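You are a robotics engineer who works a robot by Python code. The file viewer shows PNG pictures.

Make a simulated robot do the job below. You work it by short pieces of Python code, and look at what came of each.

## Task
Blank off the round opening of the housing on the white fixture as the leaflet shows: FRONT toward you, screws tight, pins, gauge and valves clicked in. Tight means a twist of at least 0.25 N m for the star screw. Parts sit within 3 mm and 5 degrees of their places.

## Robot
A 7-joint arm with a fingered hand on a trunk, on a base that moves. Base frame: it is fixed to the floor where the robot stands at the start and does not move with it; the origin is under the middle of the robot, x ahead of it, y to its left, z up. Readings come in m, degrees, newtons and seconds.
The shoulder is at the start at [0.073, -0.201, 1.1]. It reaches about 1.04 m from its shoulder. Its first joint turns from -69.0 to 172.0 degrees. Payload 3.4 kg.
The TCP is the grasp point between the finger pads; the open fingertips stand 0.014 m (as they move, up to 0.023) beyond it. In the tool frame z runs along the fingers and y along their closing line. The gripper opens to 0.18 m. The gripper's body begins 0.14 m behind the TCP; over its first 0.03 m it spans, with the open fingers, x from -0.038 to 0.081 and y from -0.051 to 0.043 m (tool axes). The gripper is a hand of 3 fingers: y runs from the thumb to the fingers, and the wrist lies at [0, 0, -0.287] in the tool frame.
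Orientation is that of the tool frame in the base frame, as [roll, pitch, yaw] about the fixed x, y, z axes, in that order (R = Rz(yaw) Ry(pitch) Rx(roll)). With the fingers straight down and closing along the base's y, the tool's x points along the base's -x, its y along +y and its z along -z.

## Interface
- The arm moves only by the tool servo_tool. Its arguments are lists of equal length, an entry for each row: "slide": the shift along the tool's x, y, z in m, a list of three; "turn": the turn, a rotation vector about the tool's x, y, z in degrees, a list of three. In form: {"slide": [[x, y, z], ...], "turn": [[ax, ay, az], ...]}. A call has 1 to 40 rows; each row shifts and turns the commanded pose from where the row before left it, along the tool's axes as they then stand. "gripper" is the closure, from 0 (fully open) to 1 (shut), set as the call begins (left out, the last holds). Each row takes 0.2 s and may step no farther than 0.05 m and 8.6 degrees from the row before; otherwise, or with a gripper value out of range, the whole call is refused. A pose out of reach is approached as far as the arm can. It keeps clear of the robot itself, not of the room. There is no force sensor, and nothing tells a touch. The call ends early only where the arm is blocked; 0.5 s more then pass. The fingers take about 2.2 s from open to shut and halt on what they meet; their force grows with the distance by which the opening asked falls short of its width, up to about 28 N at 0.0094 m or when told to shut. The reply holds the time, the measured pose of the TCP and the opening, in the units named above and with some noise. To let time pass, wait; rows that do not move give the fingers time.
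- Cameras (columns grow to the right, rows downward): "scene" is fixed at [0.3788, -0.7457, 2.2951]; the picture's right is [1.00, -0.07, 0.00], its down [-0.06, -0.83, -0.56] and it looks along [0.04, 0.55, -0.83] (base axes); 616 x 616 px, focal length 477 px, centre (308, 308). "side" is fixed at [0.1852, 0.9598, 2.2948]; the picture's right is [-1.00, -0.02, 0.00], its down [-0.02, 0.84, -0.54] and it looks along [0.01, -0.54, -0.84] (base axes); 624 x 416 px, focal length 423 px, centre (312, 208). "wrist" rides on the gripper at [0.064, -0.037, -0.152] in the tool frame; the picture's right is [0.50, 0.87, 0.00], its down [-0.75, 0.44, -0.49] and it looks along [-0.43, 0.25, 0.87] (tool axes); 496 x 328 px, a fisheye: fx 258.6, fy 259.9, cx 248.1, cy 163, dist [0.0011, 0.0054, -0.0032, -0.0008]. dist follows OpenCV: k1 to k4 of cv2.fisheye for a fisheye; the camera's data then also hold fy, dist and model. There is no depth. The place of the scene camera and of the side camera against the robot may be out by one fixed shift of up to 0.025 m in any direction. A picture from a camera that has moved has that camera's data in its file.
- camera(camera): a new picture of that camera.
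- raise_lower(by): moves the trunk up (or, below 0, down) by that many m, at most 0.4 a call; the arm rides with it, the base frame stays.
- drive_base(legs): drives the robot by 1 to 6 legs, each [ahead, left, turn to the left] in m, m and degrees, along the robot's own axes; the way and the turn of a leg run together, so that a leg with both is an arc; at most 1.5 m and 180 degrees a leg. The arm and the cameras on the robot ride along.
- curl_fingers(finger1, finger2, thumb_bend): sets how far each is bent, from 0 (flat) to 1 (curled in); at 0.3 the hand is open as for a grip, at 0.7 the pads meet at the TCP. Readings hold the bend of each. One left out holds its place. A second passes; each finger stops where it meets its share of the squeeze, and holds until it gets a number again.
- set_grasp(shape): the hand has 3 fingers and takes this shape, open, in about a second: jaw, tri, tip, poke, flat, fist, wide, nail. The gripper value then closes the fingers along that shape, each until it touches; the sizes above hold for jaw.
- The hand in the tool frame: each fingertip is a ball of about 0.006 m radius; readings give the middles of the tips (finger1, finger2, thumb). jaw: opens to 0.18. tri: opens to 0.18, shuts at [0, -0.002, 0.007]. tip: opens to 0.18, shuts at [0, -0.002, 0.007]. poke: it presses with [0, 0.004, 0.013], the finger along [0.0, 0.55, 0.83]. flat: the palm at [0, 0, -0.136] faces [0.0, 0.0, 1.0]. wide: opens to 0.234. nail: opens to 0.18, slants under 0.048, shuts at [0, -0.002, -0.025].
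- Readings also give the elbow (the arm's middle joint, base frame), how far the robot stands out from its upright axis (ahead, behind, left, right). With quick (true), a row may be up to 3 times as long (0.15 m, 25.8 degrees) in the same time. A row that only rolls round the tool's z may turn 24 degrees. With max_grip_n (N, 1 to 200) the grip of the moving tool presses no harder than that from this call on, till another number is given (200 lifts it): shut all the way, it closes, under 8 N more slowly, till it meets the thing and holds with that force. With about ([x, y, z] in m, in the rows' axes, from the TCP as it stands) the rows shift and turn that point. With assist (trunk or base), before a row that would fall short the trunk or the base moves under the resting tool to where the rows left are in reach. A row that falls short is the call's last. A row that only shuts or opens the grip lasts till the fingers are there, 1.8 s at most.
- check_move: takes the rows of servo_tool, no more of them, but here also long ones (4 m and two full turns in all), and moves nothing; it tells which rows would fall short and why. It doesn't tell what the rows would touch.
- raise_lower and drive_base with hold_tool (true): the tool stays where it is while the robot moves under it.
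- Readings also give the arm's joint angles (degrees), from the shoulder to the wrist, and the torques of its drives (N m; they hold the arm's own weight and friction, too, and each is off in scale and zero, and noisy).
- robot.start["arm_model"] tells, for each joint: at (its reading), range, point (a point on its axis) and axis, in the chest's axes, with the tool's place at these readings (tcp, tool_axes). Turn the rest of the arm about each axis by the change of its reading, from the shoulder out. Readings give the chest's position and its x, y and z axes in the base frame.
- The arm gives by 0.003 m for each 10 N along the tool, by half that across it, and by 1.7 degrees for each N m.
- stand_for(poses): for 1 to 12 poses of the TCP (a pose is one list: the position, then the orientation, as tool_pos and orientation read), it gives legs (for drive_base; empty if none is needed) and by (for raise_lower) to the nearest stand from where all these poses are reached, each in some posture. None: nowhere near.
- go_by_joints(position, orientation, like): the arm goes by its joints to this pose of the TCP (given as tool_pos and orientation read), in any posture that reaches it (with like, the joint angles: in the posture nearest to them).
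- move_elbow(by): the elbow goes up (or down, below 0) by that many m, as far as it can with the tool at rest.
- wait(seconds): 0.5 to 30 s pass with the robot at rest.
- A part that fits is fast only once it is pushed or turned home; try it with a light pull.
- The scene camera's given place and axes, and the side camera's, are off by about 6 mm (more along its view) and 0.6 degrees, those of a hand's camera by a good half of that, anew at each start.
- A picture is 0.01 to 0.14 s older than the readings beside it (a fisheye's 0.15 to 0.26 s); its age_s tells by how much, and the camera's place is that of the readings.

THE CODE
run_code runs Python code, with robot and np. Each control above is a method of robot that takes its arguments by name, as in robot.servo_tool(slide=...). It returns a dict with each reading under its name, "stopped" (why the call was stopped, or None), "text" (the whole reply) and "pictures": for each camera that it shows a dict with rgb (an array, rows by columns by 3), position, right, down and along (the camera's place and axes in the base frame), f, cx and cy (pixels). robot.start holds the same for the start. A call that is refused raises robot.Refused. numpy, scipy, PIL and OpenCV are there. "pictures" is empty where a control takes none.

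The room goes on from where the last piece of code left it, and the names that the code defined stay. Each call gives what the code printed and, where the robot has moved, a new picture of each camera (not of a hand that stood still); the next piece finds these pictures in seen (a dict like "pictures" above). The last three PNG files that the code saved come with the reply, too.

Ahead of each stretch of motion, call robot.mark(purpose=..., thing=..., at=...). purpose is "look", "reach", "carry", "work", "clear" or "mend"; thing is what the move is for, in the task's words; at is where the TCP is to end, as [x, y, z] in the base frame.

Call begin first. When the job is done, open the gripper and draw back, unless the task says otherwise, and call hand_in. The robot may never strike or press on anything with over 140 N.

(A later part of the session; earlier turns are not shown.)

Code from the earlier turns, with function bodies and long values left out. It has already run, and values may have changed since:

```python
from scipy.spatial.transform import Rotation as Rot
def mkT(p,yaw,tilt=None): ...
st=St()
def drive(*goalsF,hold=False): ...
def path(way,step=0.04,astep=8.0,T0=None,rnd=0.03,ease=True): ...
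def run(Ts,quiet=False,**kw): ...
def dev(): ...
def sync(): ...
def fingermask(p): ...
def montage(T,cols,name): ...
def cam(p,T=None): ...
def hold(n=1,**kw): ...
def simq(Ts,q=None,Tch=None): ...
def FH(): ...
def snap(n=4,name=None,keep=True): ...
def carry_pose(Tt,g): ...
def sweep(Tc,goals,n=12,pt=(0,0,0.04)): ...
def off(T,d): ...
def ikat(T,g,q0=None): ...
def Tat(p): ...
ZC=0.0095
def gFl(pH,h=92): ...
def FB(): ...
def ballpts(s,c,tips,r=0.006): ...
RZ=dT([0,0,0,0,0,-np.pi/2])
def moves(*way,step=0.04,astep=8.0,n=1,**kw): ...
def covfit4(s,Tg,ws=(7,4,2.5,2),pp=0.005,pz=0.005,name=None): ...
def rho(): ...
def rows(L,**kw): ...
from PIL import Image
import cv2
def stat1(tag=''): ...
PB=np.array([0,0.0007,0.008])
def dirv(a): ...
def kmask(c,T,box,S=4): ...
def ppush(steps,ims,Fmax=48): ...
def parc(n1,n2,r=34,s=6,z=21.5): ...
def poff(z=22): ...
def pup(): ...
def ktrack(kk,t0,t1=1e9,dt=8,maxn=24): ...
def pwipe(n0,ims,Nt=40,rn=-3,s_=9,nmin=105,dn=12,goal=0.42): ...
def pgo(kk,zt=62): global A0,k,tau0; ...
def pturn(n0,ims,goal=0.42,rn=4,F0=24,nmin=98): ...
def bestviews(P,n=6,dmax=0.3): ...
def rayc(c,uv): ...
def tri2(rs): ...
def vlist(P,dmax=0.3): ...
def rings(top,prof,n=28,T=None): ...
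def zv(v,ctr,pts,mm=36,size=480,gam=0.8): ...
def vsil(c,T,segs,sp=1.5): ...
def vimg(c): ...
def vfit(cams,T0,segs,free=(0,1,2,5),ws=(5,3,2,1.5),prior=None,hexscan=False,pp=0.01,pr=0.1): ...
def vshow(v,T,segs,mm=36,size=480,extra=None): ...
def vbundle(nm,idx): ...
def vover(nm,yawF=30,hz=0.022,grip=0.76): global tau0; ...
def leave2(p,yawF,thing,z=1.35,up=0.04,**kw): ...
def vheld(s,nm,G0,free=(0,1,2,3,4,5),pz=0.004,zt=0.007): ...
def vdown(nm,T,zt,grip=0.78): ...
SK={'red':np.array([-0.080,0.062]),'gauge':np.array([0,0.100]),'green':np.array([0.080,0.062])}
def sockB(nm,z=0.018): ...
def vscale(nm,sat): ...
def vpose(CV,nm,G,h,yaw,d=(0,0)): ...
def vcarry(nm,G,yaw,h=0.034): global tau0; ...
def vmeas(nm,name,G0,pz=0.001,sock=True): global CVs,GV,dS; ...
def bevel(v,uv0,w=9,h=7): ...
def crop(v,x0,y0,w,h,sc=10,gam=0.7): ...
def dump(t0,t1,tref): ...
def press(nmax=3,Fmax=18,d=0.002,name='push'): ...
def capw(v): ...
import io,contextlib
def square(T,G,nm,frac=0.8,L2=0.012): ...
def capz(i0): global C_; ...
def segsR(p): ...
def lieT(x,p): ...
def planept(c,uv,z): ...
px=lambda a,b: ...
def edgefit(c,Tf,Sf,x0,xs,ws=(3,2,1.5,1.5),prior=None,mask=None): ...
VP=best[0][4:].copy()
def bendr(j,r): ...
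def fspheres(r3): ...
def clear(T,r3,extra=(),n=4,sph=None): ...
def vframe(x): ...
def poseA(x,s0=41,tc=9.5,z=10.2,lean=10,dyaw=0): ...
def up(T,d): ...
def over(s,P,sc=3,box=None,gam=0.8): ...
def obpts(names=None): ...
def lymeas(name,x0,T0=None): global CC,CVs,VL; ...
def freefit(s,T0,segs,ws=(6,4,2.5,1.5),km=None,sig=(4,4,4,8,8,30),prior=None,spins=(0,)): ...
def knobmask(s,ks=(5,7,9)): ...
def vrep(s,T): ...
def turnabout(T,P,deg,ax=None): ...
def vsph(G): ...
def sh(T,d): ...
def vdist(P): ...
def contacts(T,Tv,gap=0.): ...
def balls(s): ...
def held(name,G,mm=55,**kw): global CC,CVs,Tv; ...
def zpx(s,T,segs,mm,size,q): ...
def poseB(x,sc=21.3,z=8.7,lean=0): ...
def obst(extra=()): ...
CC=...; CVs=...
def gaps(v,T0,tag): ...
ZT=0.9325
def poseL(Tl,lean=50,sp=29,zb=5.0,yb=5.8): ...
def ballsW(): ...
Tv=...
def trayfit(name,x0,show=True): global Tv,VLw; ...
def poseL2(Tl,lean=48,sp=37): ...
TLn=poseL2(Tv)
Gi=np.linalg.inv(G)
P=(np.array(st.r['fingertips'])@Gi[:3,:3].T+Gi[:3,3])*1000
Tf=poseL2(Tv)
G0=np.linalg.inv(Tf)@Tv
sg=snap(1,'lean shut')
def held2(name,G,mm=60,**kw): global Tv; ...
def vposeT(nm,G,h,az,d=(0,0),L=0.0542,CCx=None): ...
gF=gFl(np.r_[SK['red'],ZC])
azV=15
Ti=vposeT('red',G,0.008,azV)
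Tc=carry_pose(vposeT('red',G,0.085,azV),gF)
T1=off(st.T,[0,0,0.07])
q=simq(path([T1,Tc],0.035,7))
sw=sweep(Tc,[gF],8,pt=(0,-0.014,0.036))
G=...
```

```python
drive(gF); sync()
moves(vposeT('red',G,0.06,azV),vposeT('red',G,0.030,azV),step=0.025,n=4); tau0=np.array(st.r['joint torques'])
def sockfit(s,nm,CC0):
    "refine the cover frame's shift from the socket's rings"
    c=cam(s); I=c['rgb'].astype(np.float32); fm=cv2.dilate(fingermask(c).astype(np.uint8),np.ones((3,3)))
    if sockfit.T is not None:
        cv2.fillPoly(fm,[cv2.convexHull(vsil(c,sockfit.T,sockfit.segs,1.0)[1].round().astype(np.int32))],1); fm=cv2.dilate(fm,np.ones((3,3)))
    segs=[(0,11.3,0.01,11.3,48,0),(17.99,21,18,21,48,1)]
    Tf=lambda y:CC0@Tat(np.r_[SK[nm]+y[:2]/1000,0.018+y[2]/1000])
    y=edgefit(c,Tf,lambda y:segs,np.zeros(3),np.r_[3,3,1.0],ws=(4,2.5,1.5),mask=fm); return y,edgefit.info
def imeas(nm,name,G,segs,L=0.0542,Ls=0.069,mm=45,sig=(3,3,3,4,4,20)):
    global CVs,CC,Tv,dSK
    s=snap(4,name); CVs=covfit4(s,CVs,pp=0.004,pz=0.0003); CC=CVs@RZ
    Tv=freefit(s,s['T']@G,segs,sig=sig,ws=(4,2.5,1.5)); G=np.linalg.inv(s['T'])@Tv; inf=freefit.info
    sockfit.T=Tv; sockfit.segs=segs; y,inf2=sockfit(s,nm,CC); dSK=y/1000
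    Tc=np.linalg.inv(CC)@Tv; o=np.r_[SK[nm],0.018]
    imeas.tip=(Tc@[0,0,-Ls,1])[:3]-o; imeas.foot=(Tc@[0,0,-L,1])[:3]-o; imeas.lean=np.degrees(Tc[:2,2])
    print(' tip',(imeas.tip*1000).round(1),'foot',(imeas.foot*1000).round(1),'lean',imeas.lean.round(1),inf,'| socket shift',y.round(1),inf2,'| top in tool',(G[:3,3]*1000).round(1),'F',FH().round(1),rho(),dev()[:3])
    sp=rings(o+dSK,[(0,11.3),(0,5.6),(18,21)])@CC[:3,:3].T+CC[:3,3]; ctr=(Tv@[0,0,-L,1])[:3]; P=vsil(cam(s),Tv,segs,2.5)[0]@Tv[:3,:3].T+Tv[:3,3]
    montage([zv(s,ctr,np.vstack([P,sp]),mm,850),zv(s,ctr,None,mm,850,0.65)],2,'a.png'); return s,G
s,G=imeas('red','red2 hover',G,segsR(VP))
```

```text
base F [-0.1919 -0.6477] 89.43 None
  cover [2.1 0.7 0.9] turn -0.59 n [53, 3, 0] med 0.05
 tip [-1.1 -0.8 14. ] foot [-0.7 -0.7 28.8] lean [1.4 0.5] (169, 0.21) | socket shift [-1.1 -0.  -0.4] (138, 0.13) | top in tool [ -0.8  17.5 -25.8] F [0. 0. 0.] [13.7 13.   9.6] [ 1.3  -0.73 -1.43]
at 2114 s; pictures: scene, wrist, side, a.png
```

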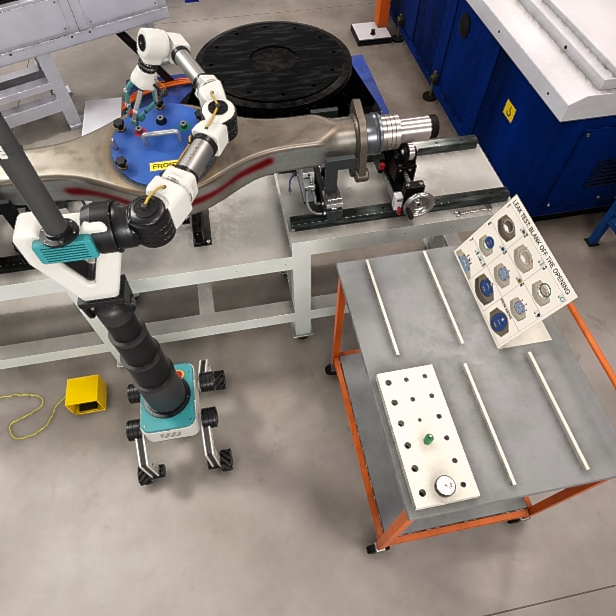

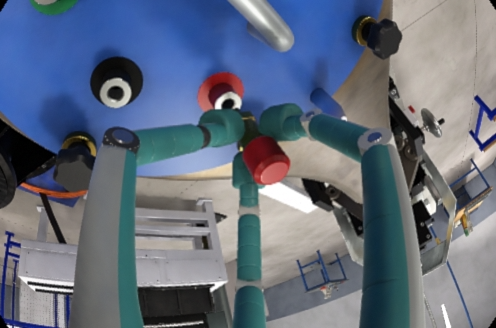

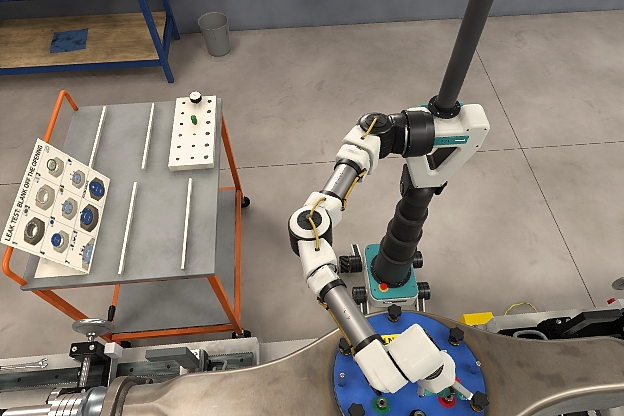

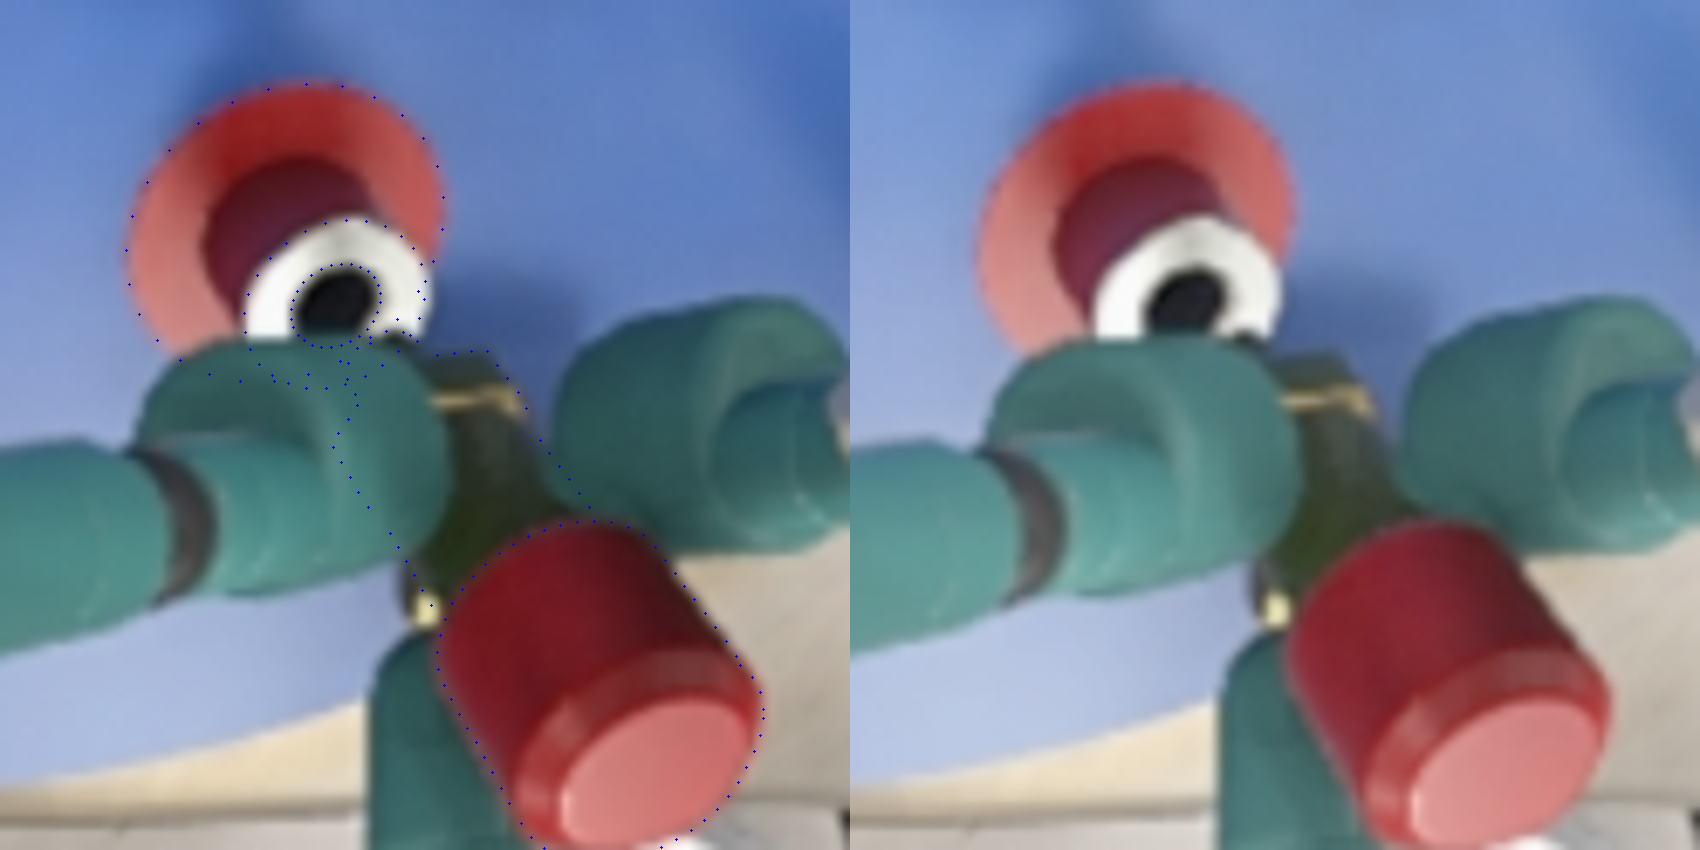

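```python
def align(h,frac=0.8,Ls=0.069):
    "pose with the stem's tip on the socket's axis, h above its top"
    tip=(Tv@[0,0,-Ls,1])[:3]; Q=Rot.from_rotvec(Rot.align_vectors([CC[:3,2]],[Tv[:3,2]])[0].as_rotvec()*frac).as_matrix()
    Tn=st.T.copy(); Tn[:3,:3]=Q@Tn[:3,:3]; Tn[:3,3]=tip+Q@(Tn[:3,3]-tip)+CC[:3,:3]@(np.r_[dSK[:2],h]-imeas.tip); return Tn
Tn=align(0.002); run([up(Tn,0.007),up(Tn,0.002),Tn,Tn,Tn],quiet=True)
s,G=imeas('red','red2 low',G,segsR(VP))
```

```text
cover [ 1.5 -0.2  1. ] turn -0.59 n [55, 4, 0] med 0.06
 tip [-2.1  0.1  2.2] foot [-1.9  0.3 17. ] lean [0.5 0.6] (148, 0.23) | socket shift [-0.9 -0.1 -0.2] (126, 0.09) | top in tool [ -0.9  17.3 -26.2] F [ 0.5 -0.3  0.3] [14.6 13.   9.6] [ 0.8   0.1  -0.47]
at 2115 s; pictures: scene, wrist, side, a.png
```

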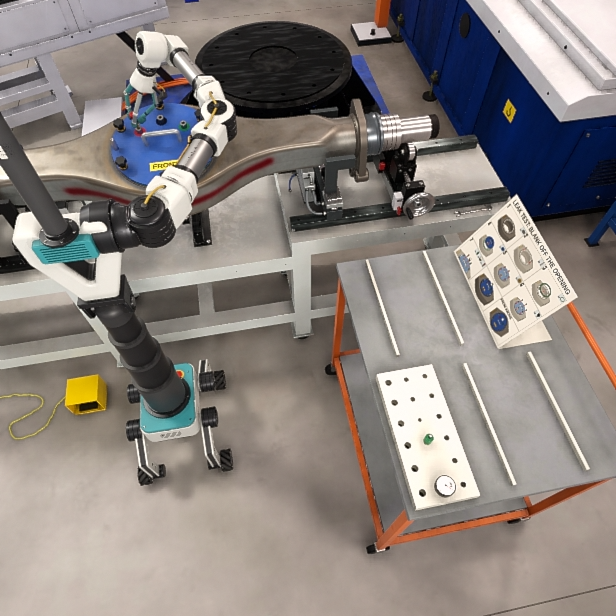

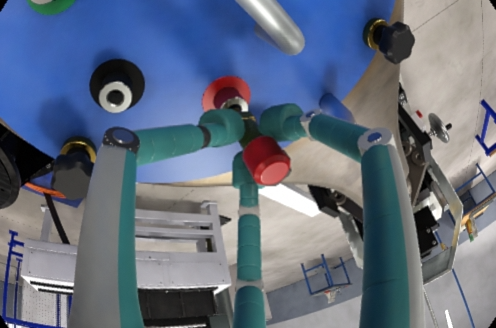

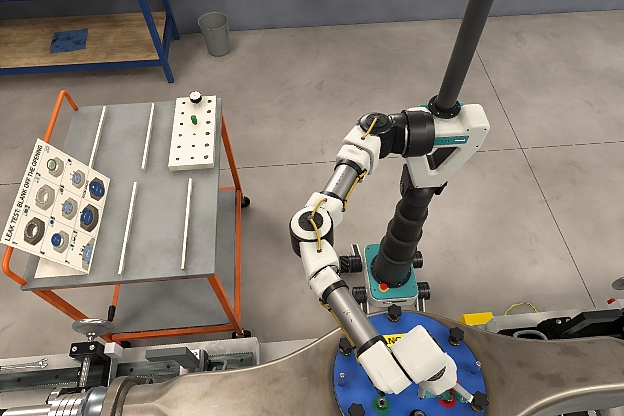

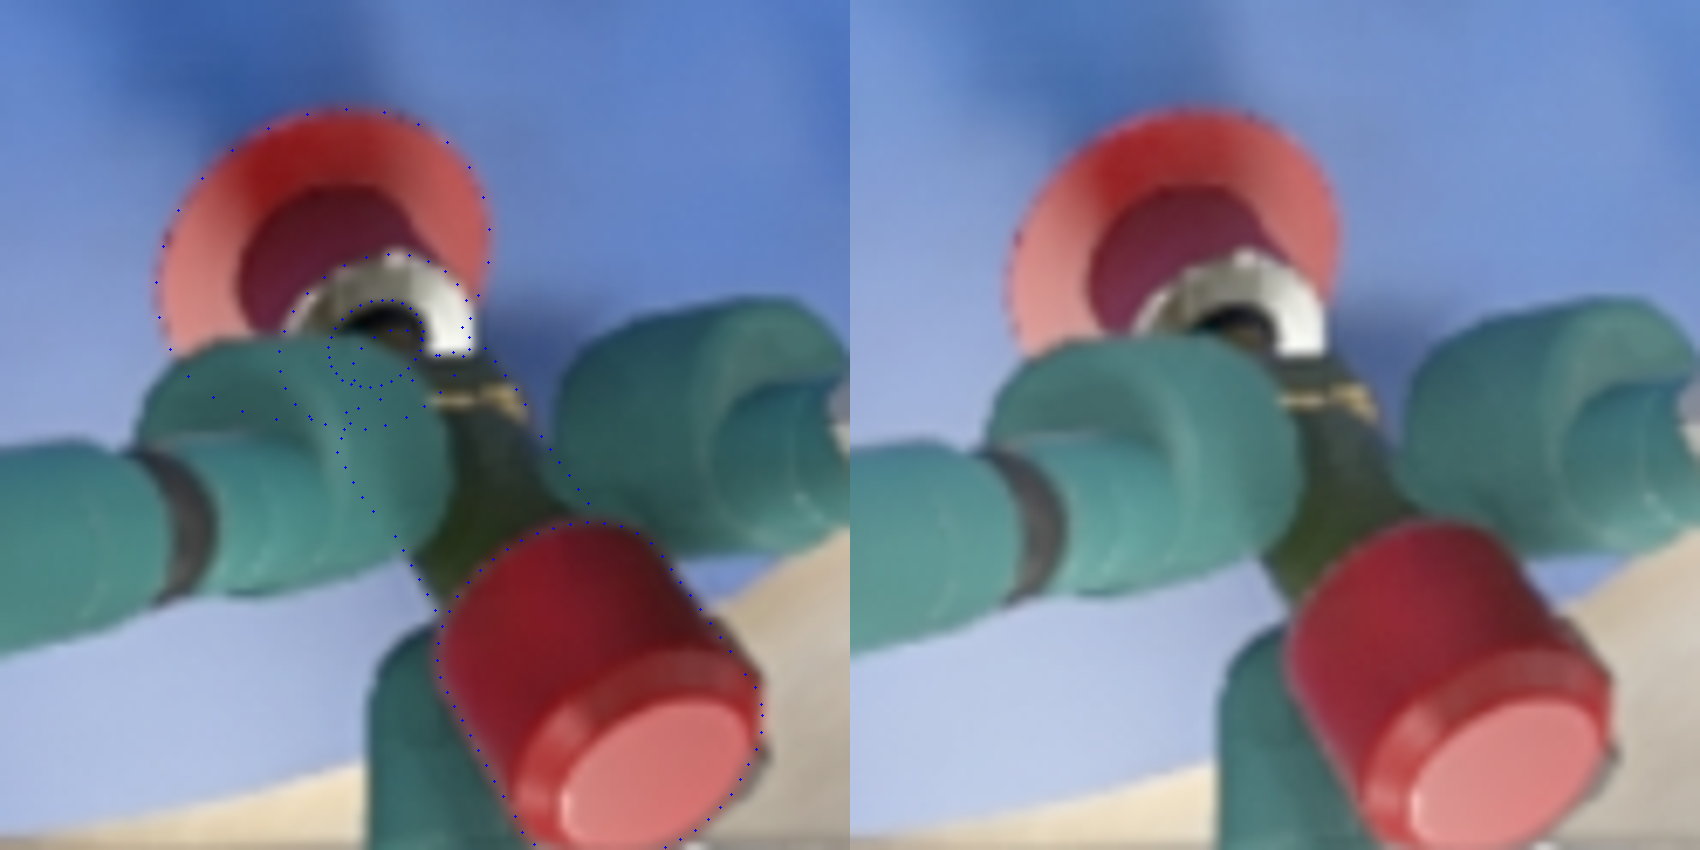

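```python
Tn=align(0.002,0.5); run([Tn,up(Tn,-0.002),up(Tn,-0.0045),up(Tn,-0.007),up(Tn,-0.007),up(Tn,-0.007)],quiet=True)
s,G=imeas('red','red2 in',G,segsR(VP))
```

```text
cover [ 1.2  0.1 -1.2] turn -0.59 n [54, 3, 0] med 0.05
 tip [-2.3 -0.3 -3.6] foot [-1.8 -0.  11.2] lean [2.  1.1] (159, 0.19) | socket shift [-0.9  0.3 -0.2] (112, 0.07) | top in tool [ -1.1  16.6 -25.5] F [1.1 0.9 4.1] [12.1 10.9  9. ] [1.28 0.03 1.42]
at 2117 s; pictures: scene, wrist, side, a.png
```

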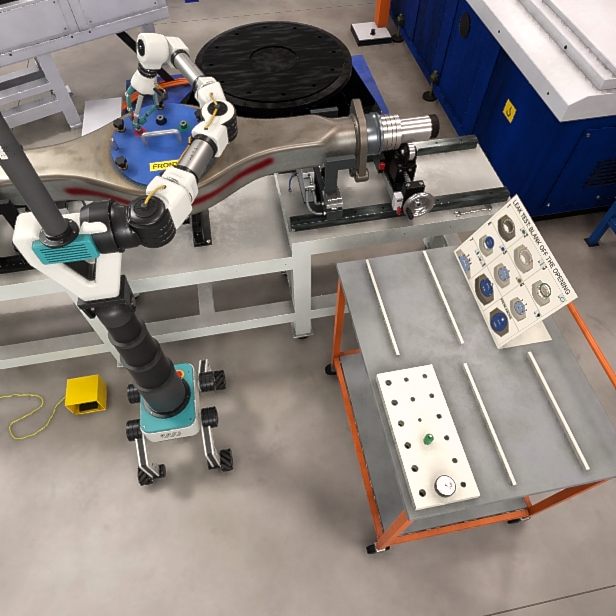

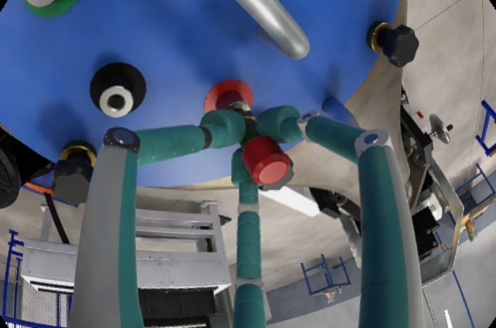

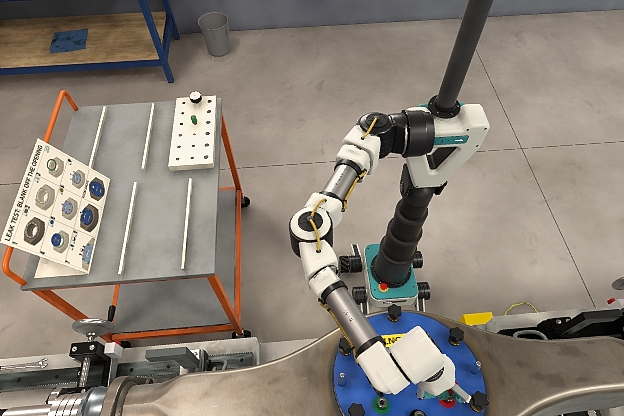

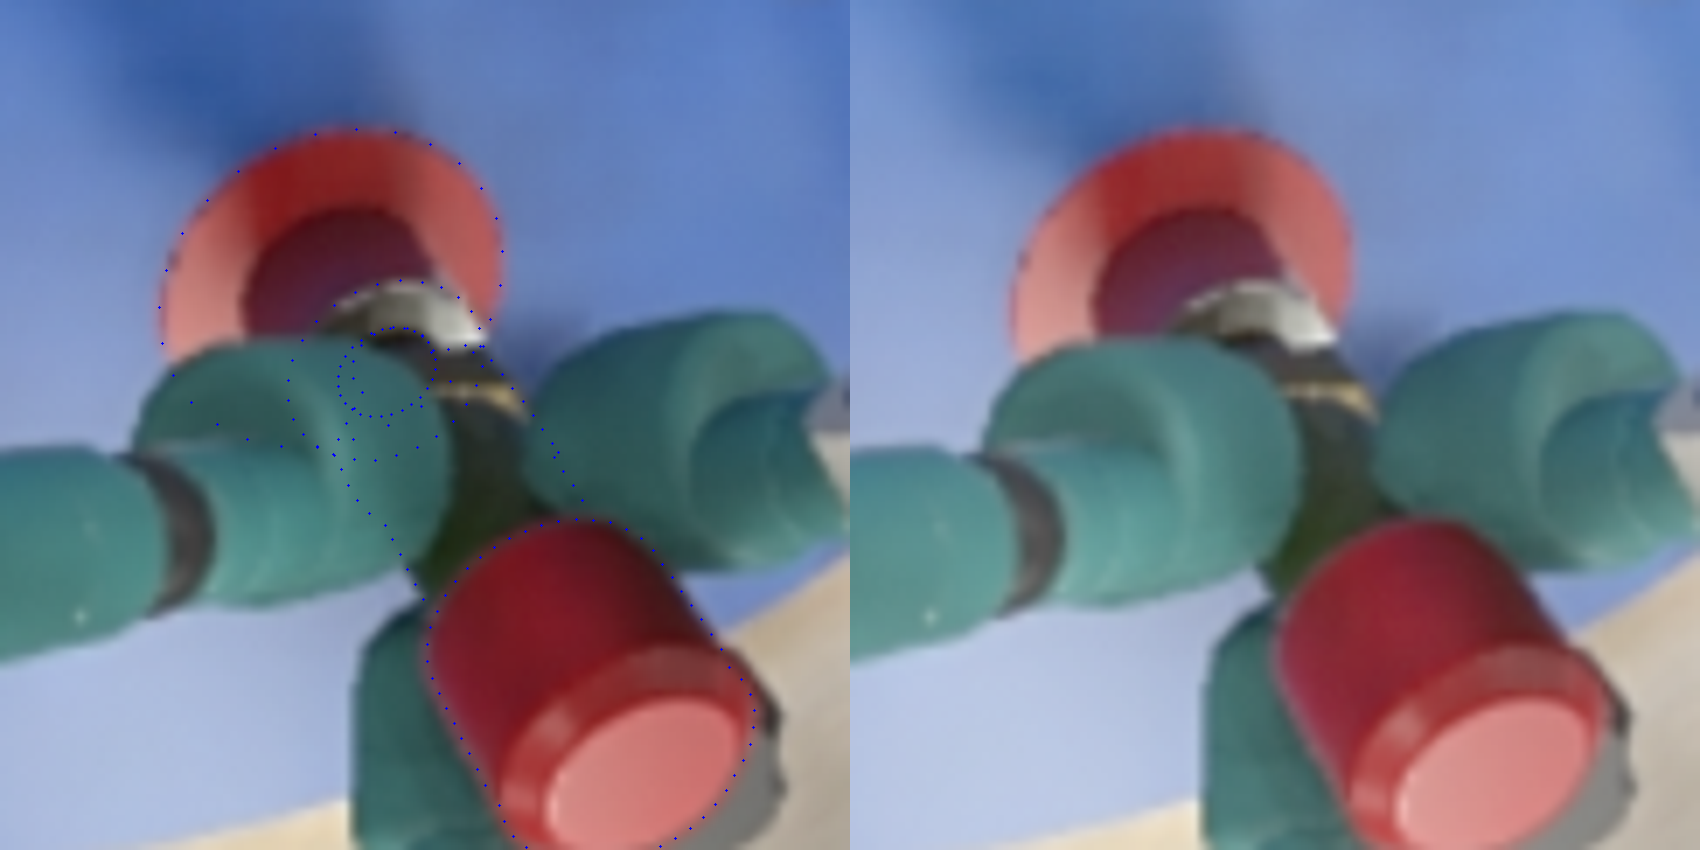

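```python
rows([((-0.0008,-0.0004,-0.0015),0),((0,0,-0.0015),0),((0,0,-0.0015),0),((0,0,0),0),((0,0,0),0)]); stat1()
s,G=imeas('red','red2 in2',G,segsR(VP))
```

```text
2117.8 q7 96.9 t7 0.06 F [1.3 1.2 3.9] pos [ 70.  -18.   41.4] rho [12.1 10.7  8.7] az [ 8. -4. -1.] z [5.7 5.9 5.4]
  cover [ 1.5  0.1 -1.8] turn -0.59 n [60, 0, 0] med 0.05
 tip [-0.2 -1.1 -7.1] foot [-0.4 -1.   7.7] lean [-0.8  0.3] (162, 0.2) | socket shift [-1.7  0.1 -1.1] (100, 0.08) | top in tool [ -0.3  17.5 -25.6] F [1.3 1.2 3.9] [12.1 10.7  8.7] [0.54 0.64 2.1 ]
at 2118 s; pictures: scene, wrist, side, a.png
```

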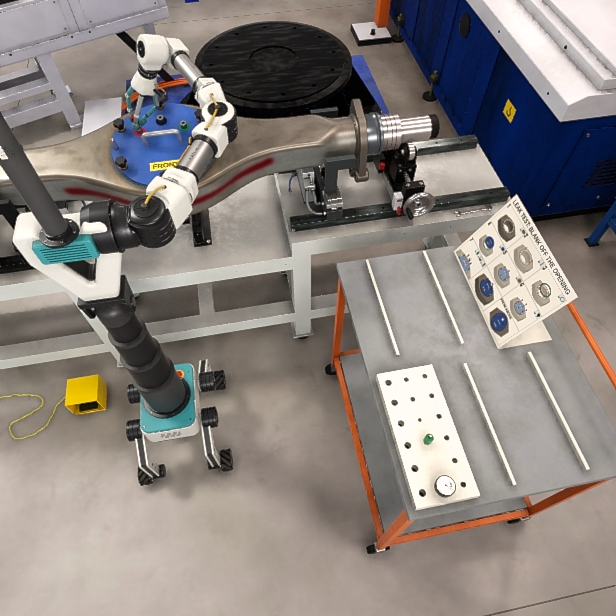

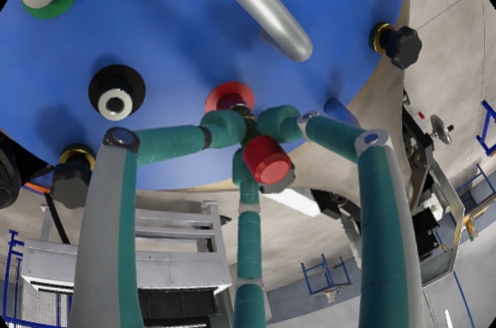

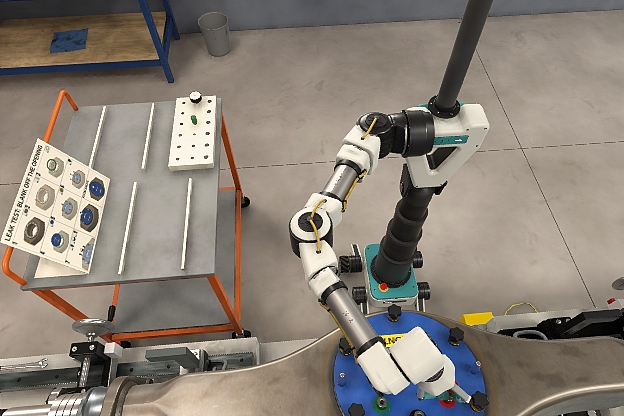

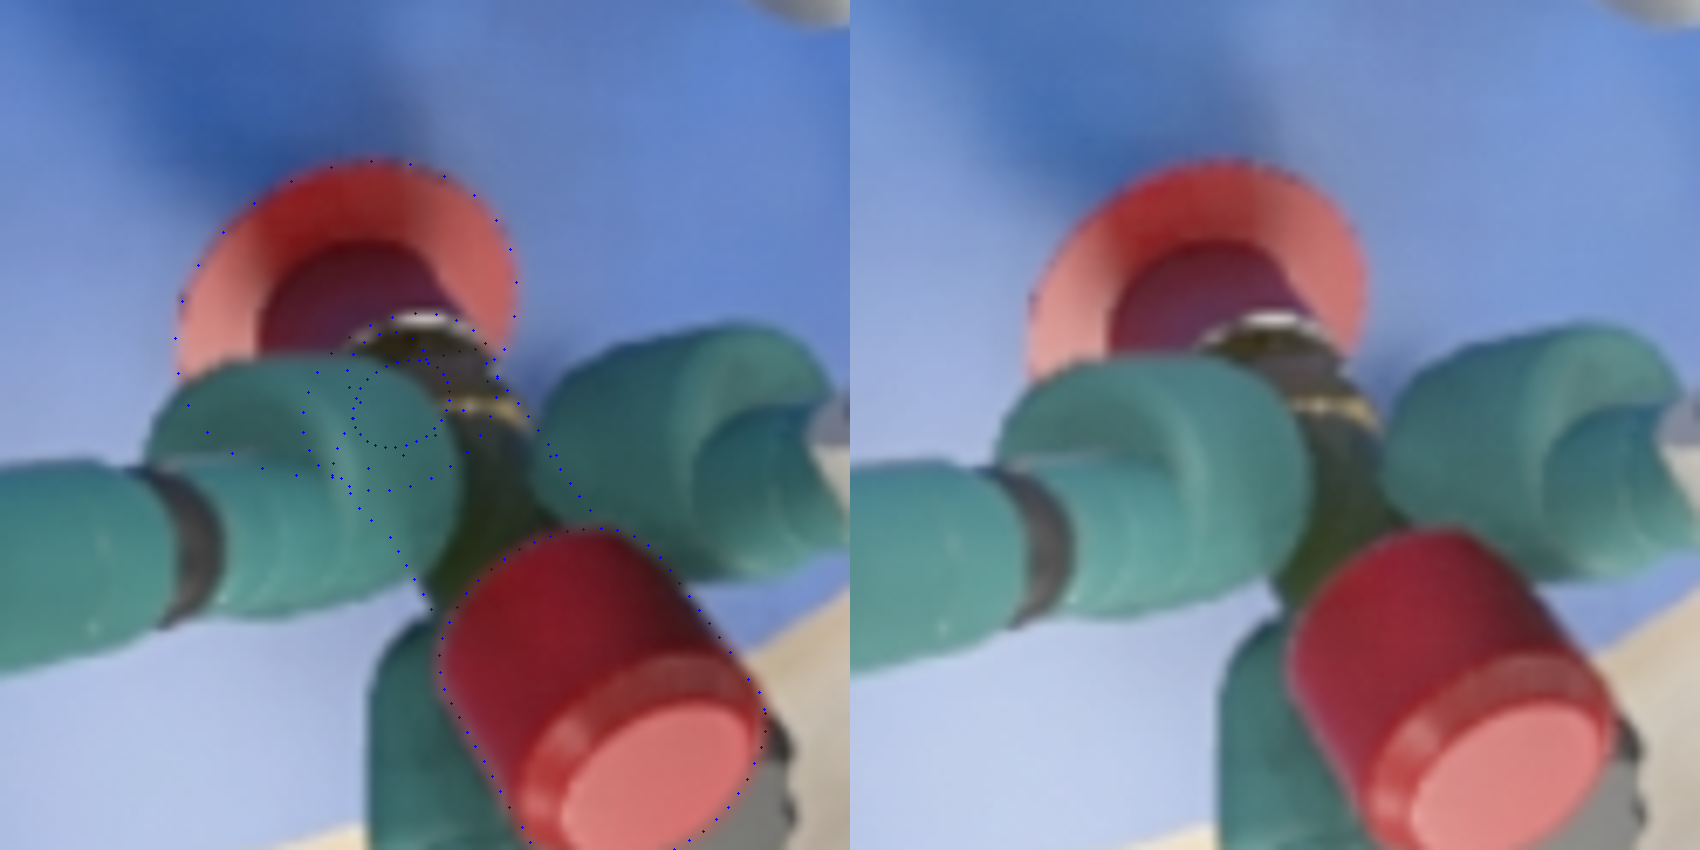

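```python
for i in range(2):
    rows([((0,0,-0.0015),0),((0,0,-0.0015),0),((0,0,0),0),((0,0,0),0)]); stat1()
    s,G=imeas('red','red2 in3',G,segsR(VP))
    if FH()[2]>7.5: break
```

```text
2118.9 q7 96.7 t7 0.04 F [3.  1.  7.6] pos [ 70.8 -18.6  41.8] rho [12.1 11.9  7.5] az [ 8. -7.  2.] z [5.7 6.6 4.7]
  cover [ 1.2 -0.  -3.5] turn -0.59 n [59, 4, 0] med 0.05
 tip [ 0.8 -1.5 -7.7] foot [ 0.1 -1.3  7. ] lean [-2.7  1.1] (165, 0.24) | socket shift [-1.2  0.1 -0.2] (91, 0.07) | top in tool [ -0.8  18.7 -25.6] F [3.  1.  7.6] [12.1 11.9  7.5] [ 1.52 -0.61  5.33]
at 2119 s; pictures: scene, wrist, side, a.png
```

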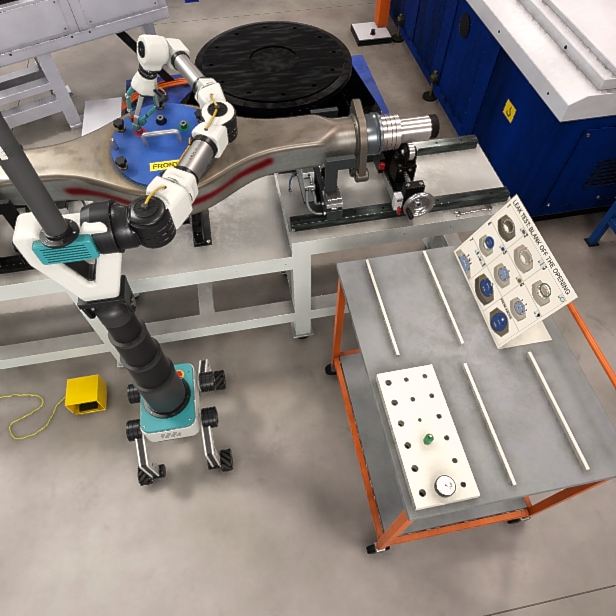

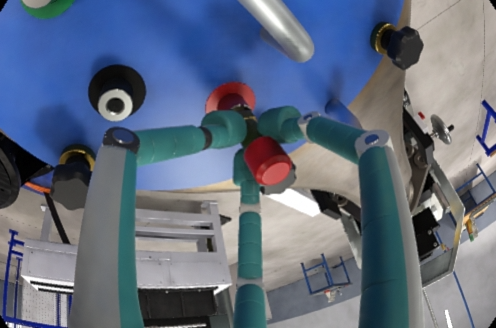

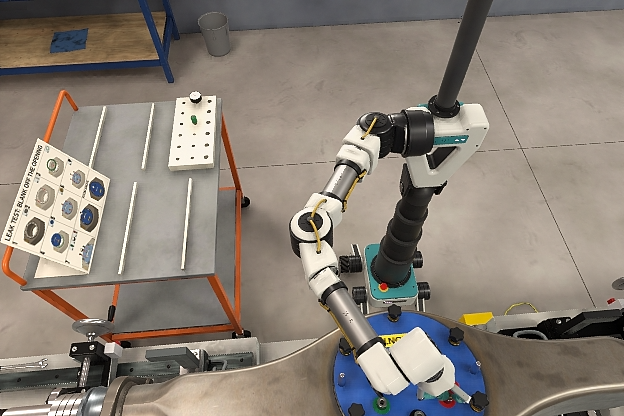

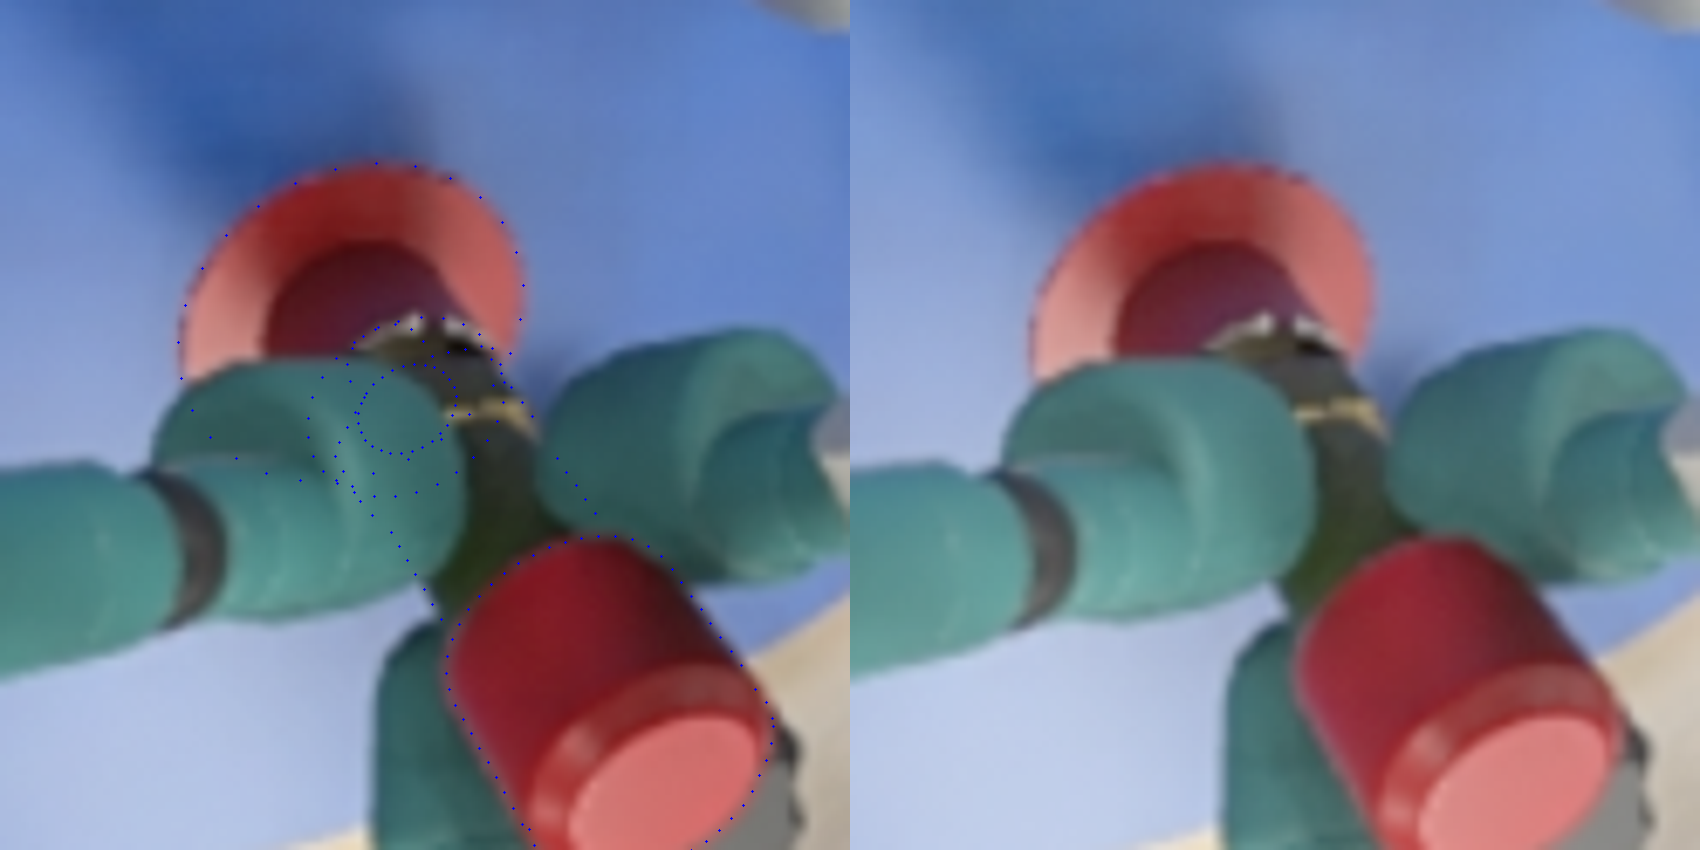

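```python
rows([((0.0012,-0.0003,0.002),0),((0.0006,0,0.0015),0),((0,0,0),0)]); stat1('unloaded')
hold(3,gripper=0.86,quiet=True); stat1('open')
s,G=imeas('red','red2 loose',G,segsR(VP))
```

```text
unloaded 2119.8 q7 96.8 t7 0.08 F [1.1 1.3 4. ] pos [ 71.  -18.9  41.9] rho [12.1 11.9  7.5] az [ 8. -7.  2.] z [5.7 6.6 4.7]
open 2121.4 q7 96.8 t7 0.04 F [-0.3  0.2 -0. ] pos [ 70.6 -18.3  38. ] rho [18.4 18.4 18.8] az [ 1.  1. -0.] z [6.9 6.6 7.5]
  cover [ 1.8 -1.5  2.2] turn -0.59 n [59, 2, 0] med 0.05
 tip [-0.9 -0.2 -8. ] foot [-1.2 -0.4  6.8] lean [-1.1 -1. ] (198, 0.2) | socket shift [-1.  0.  0.] (82, 0.08) | top in tool [ -0.6  19.7 -27.5] F [-0.3  0.2 -0. ] [18.4 18.4 18.8] [-0.79  1.33 -1.62]
at 2121 s; pictures: scene, wrist, side, a.png
```

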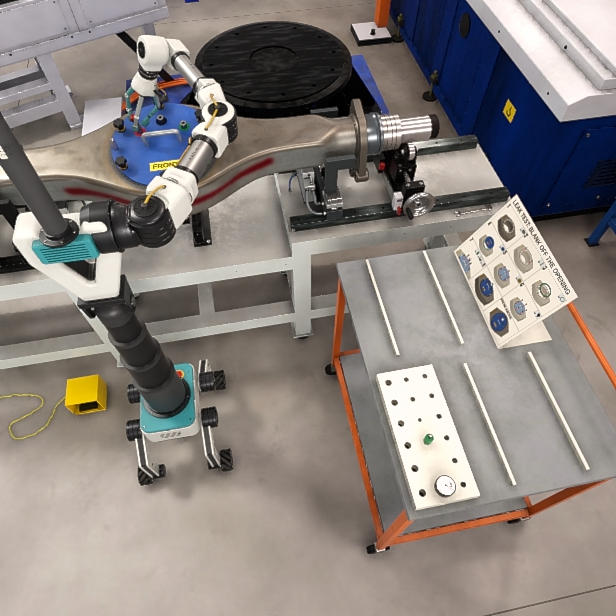

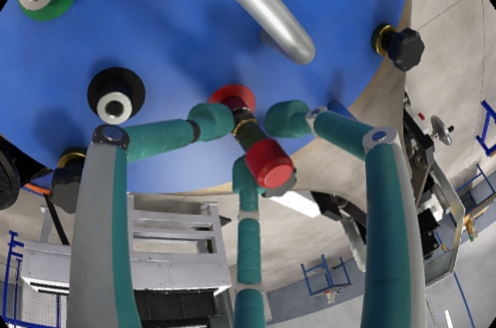

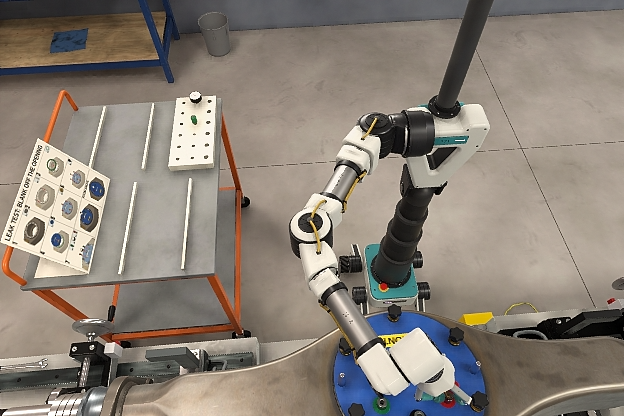

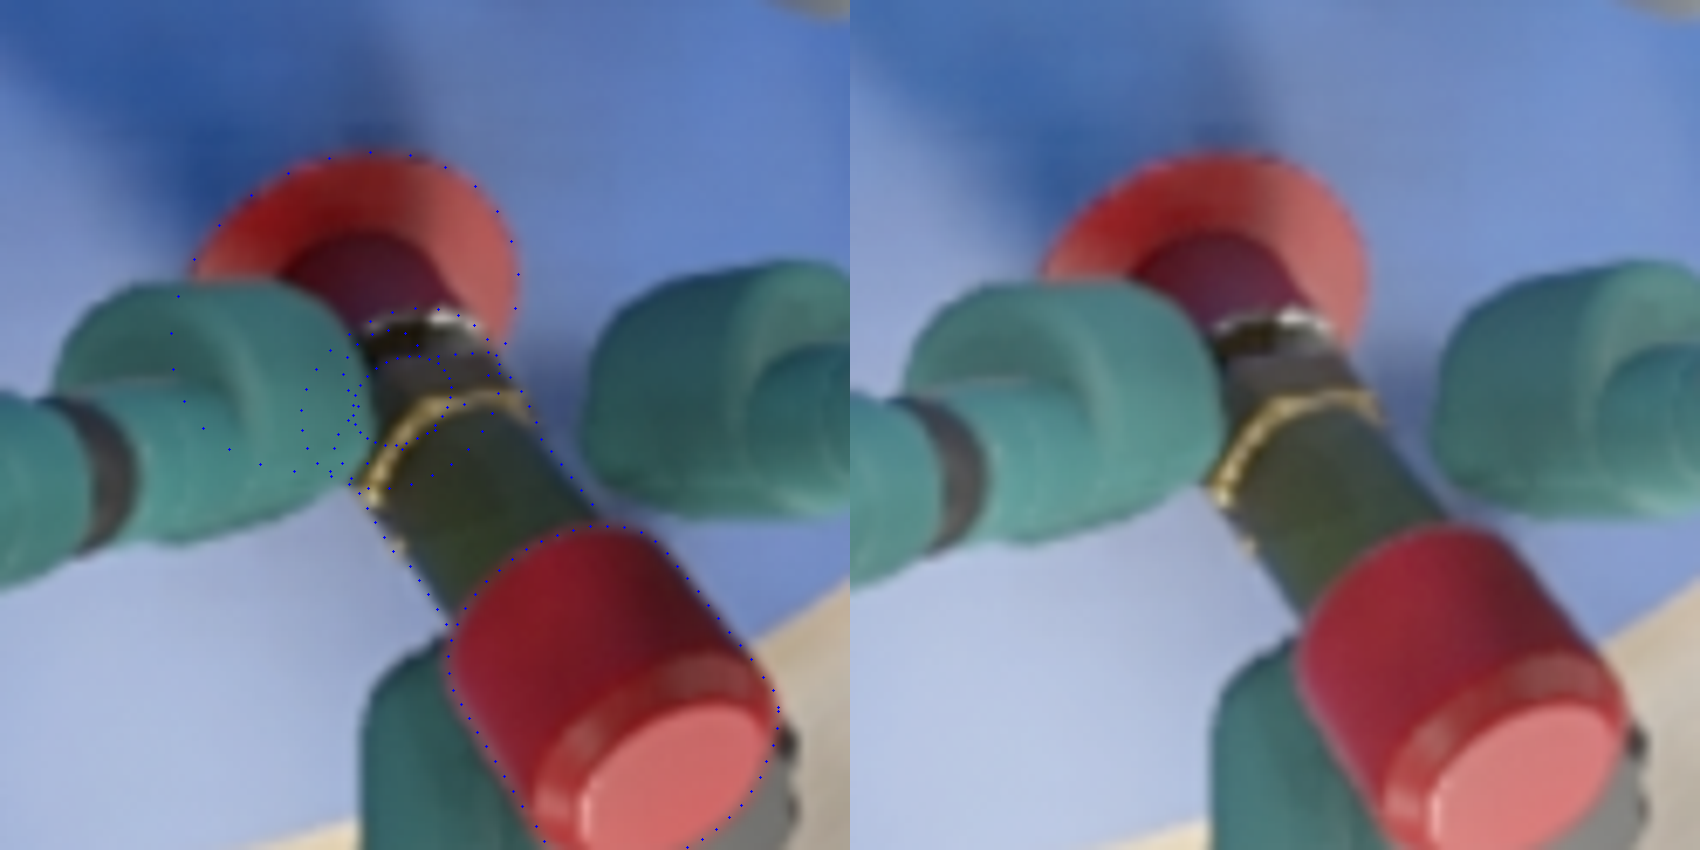

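```python
print([(np.array(r['fingertips'])*1000).round(0).tolist() for r in st.log if r.get('shape')=='poke'][-1])
def pokeT(P,azt,tilt=25,ball=PB):
    "thumb ball at P (base frame); thumb's side toward azt, hand leaning the other way"
    T=CC@mkT([0,0,0],azt-90); d=CC[:3,:3]@np.r_[dirv(azt+180)[:2],0]; T[:3,:3]=Rot.from_rotvec(np.cross(CC[:3,2],d)*np.radians(tilt)).as_matrix()@T[:3,:3]; T[:3,3]=P-T[:3,:3]@ball; return T
TVr=Tv.copy(); topW=Tv[:3,3].copy(); azP=90
robot.mark(purpose='clear',thing='red valve',at=[round(float(x),3) for x in up(st.T,0.085)[:3,3]])
Tp1=pokeT(topW+CC[:3,2]*0.065,azP); q=simq(path([up(st.T,0.06),Tp1,pokeT(topW,azP)])); print(q[[0,-1]].round(1),q[:,7].max())
run([st.T.copy(),up(st.T,0.004)],quiet=True,gripper=0.72,max_grip_n=200)
moves(up(st.T,0.062),Tp1,step=0.025,n=0)
st.r=robot.set_grasp(shape='poke')
robot.mark(purpose='reach',thing='red valve',at=[round(float(x),3) for x in topW])
moves(pokeT(topW+CC[:3,2]*0.018,azP),step=0.02,n=3); tau0=np.array(st.r['joint torques'])
def pmeas(nm,name,segs,L=0.0542,Ls=0.069,mm=55,top=0.,sig=(2,2,5,2,2,15)):
    global CVs,CC,Tv,dSK
    Tc0=np.linalg.inv(CC)@Tv; s=snap(3,name)
    with contextlib.redirect_stdout(io.StringIO()): CVs=covfit4(s,CVs,pp=0.004,pz=0.0003)
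    CC=CVs@RZ; sockfit.T=CC@Tc0; sockfit.segs=segs; y,inf2=sockfit(s,nm,CC); dSK=y/1000; o=np.r_[SK[nm],0.018]+dSK; Ci=np.linalg.inv(CC)
    def pr(T): Tc=Ci@T; p=Tc[:3,3]-Tc[:3,2]*(Tc[2,3]-0.014)/Tc[2,2]; return (p[:2]-o[:2])/0.0003
    Tv=freefit(s,CC@Tc0,segs,sig=sig,ws=(5,3,2,1.5),prior=pr); Tc=Ci@Tv; foot=(Tc@[0,0,-L,1])[:3]-o
    b=(Ci@s['T']@np.r_[st.r['fingertips'][2],1])[:3]; tp=(Tc@[0,0,top,1])[:3]; pmeas.b=b-tp; pmeas.h=foot[2]; pmeas.lean=np.degrees(Tc[:2,2]); pmeas.ball=b-o
    print(' h',round(foot[2]*1000,1),'lean',pmeas.lean.round(1),freefit.info,'sock',y.round(1),inf2,'| ball-top',(pmeas.b*1000).round(1),'ball h',round((b[2]-o[2])*1000,1),'tip',(np.array(st.r['fingertips'][2])*1000).round(1),'F',FH().round(1))
    sp=rings(o,[(0,11.3),(18,21)])@CC[:3,:3].T+CC[:3,3]; ctr=(Tv@[0,0,-L/2,1])[:3]; P=vsil(cam(s),Tv,segs,2.5)[0]@Tv[:3,:3].T+Tv[:3,3]
    pmeas.ims=[zv(s,ctr,np.vstack([P,sp,ballpts(s,cam(s),st.r['fingertips'][2:])]),mm,850),zv(s,ctr,None,mm,850,0.65)]; montage(pmeas.ims,2,'a.png'); return s
s=pmeas('red','poke hover',segsR(VP)[:4])
```

```text
[[15.0, 8.0, -46.0], [-14.0, 8.0, -46.0], [-0.0, -0.0, 6.0]]
[[  97.3   37.   -87.7   62.4  -68.6   82.    97.7    0.     0.2   -0.3    1.4]
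 [ 110.    40.1  -96.4   97.8 -106.5   74.2   60.7    0.     0.2   -0.3    1.5]] 0.00015517313577570742
 h 16.1 lean [ 1.2 -2.4] (75, 0.13) sock [-0.9  0.4 -4.8] (83, 0.07) | ball-top [ 0.9  3.  13.8] ball h 84.0 tip [-0.1 -0.2  8.5] F [0. 0. 0.]
at 2129 s; pictures: scene, wrist, side, a.png
```

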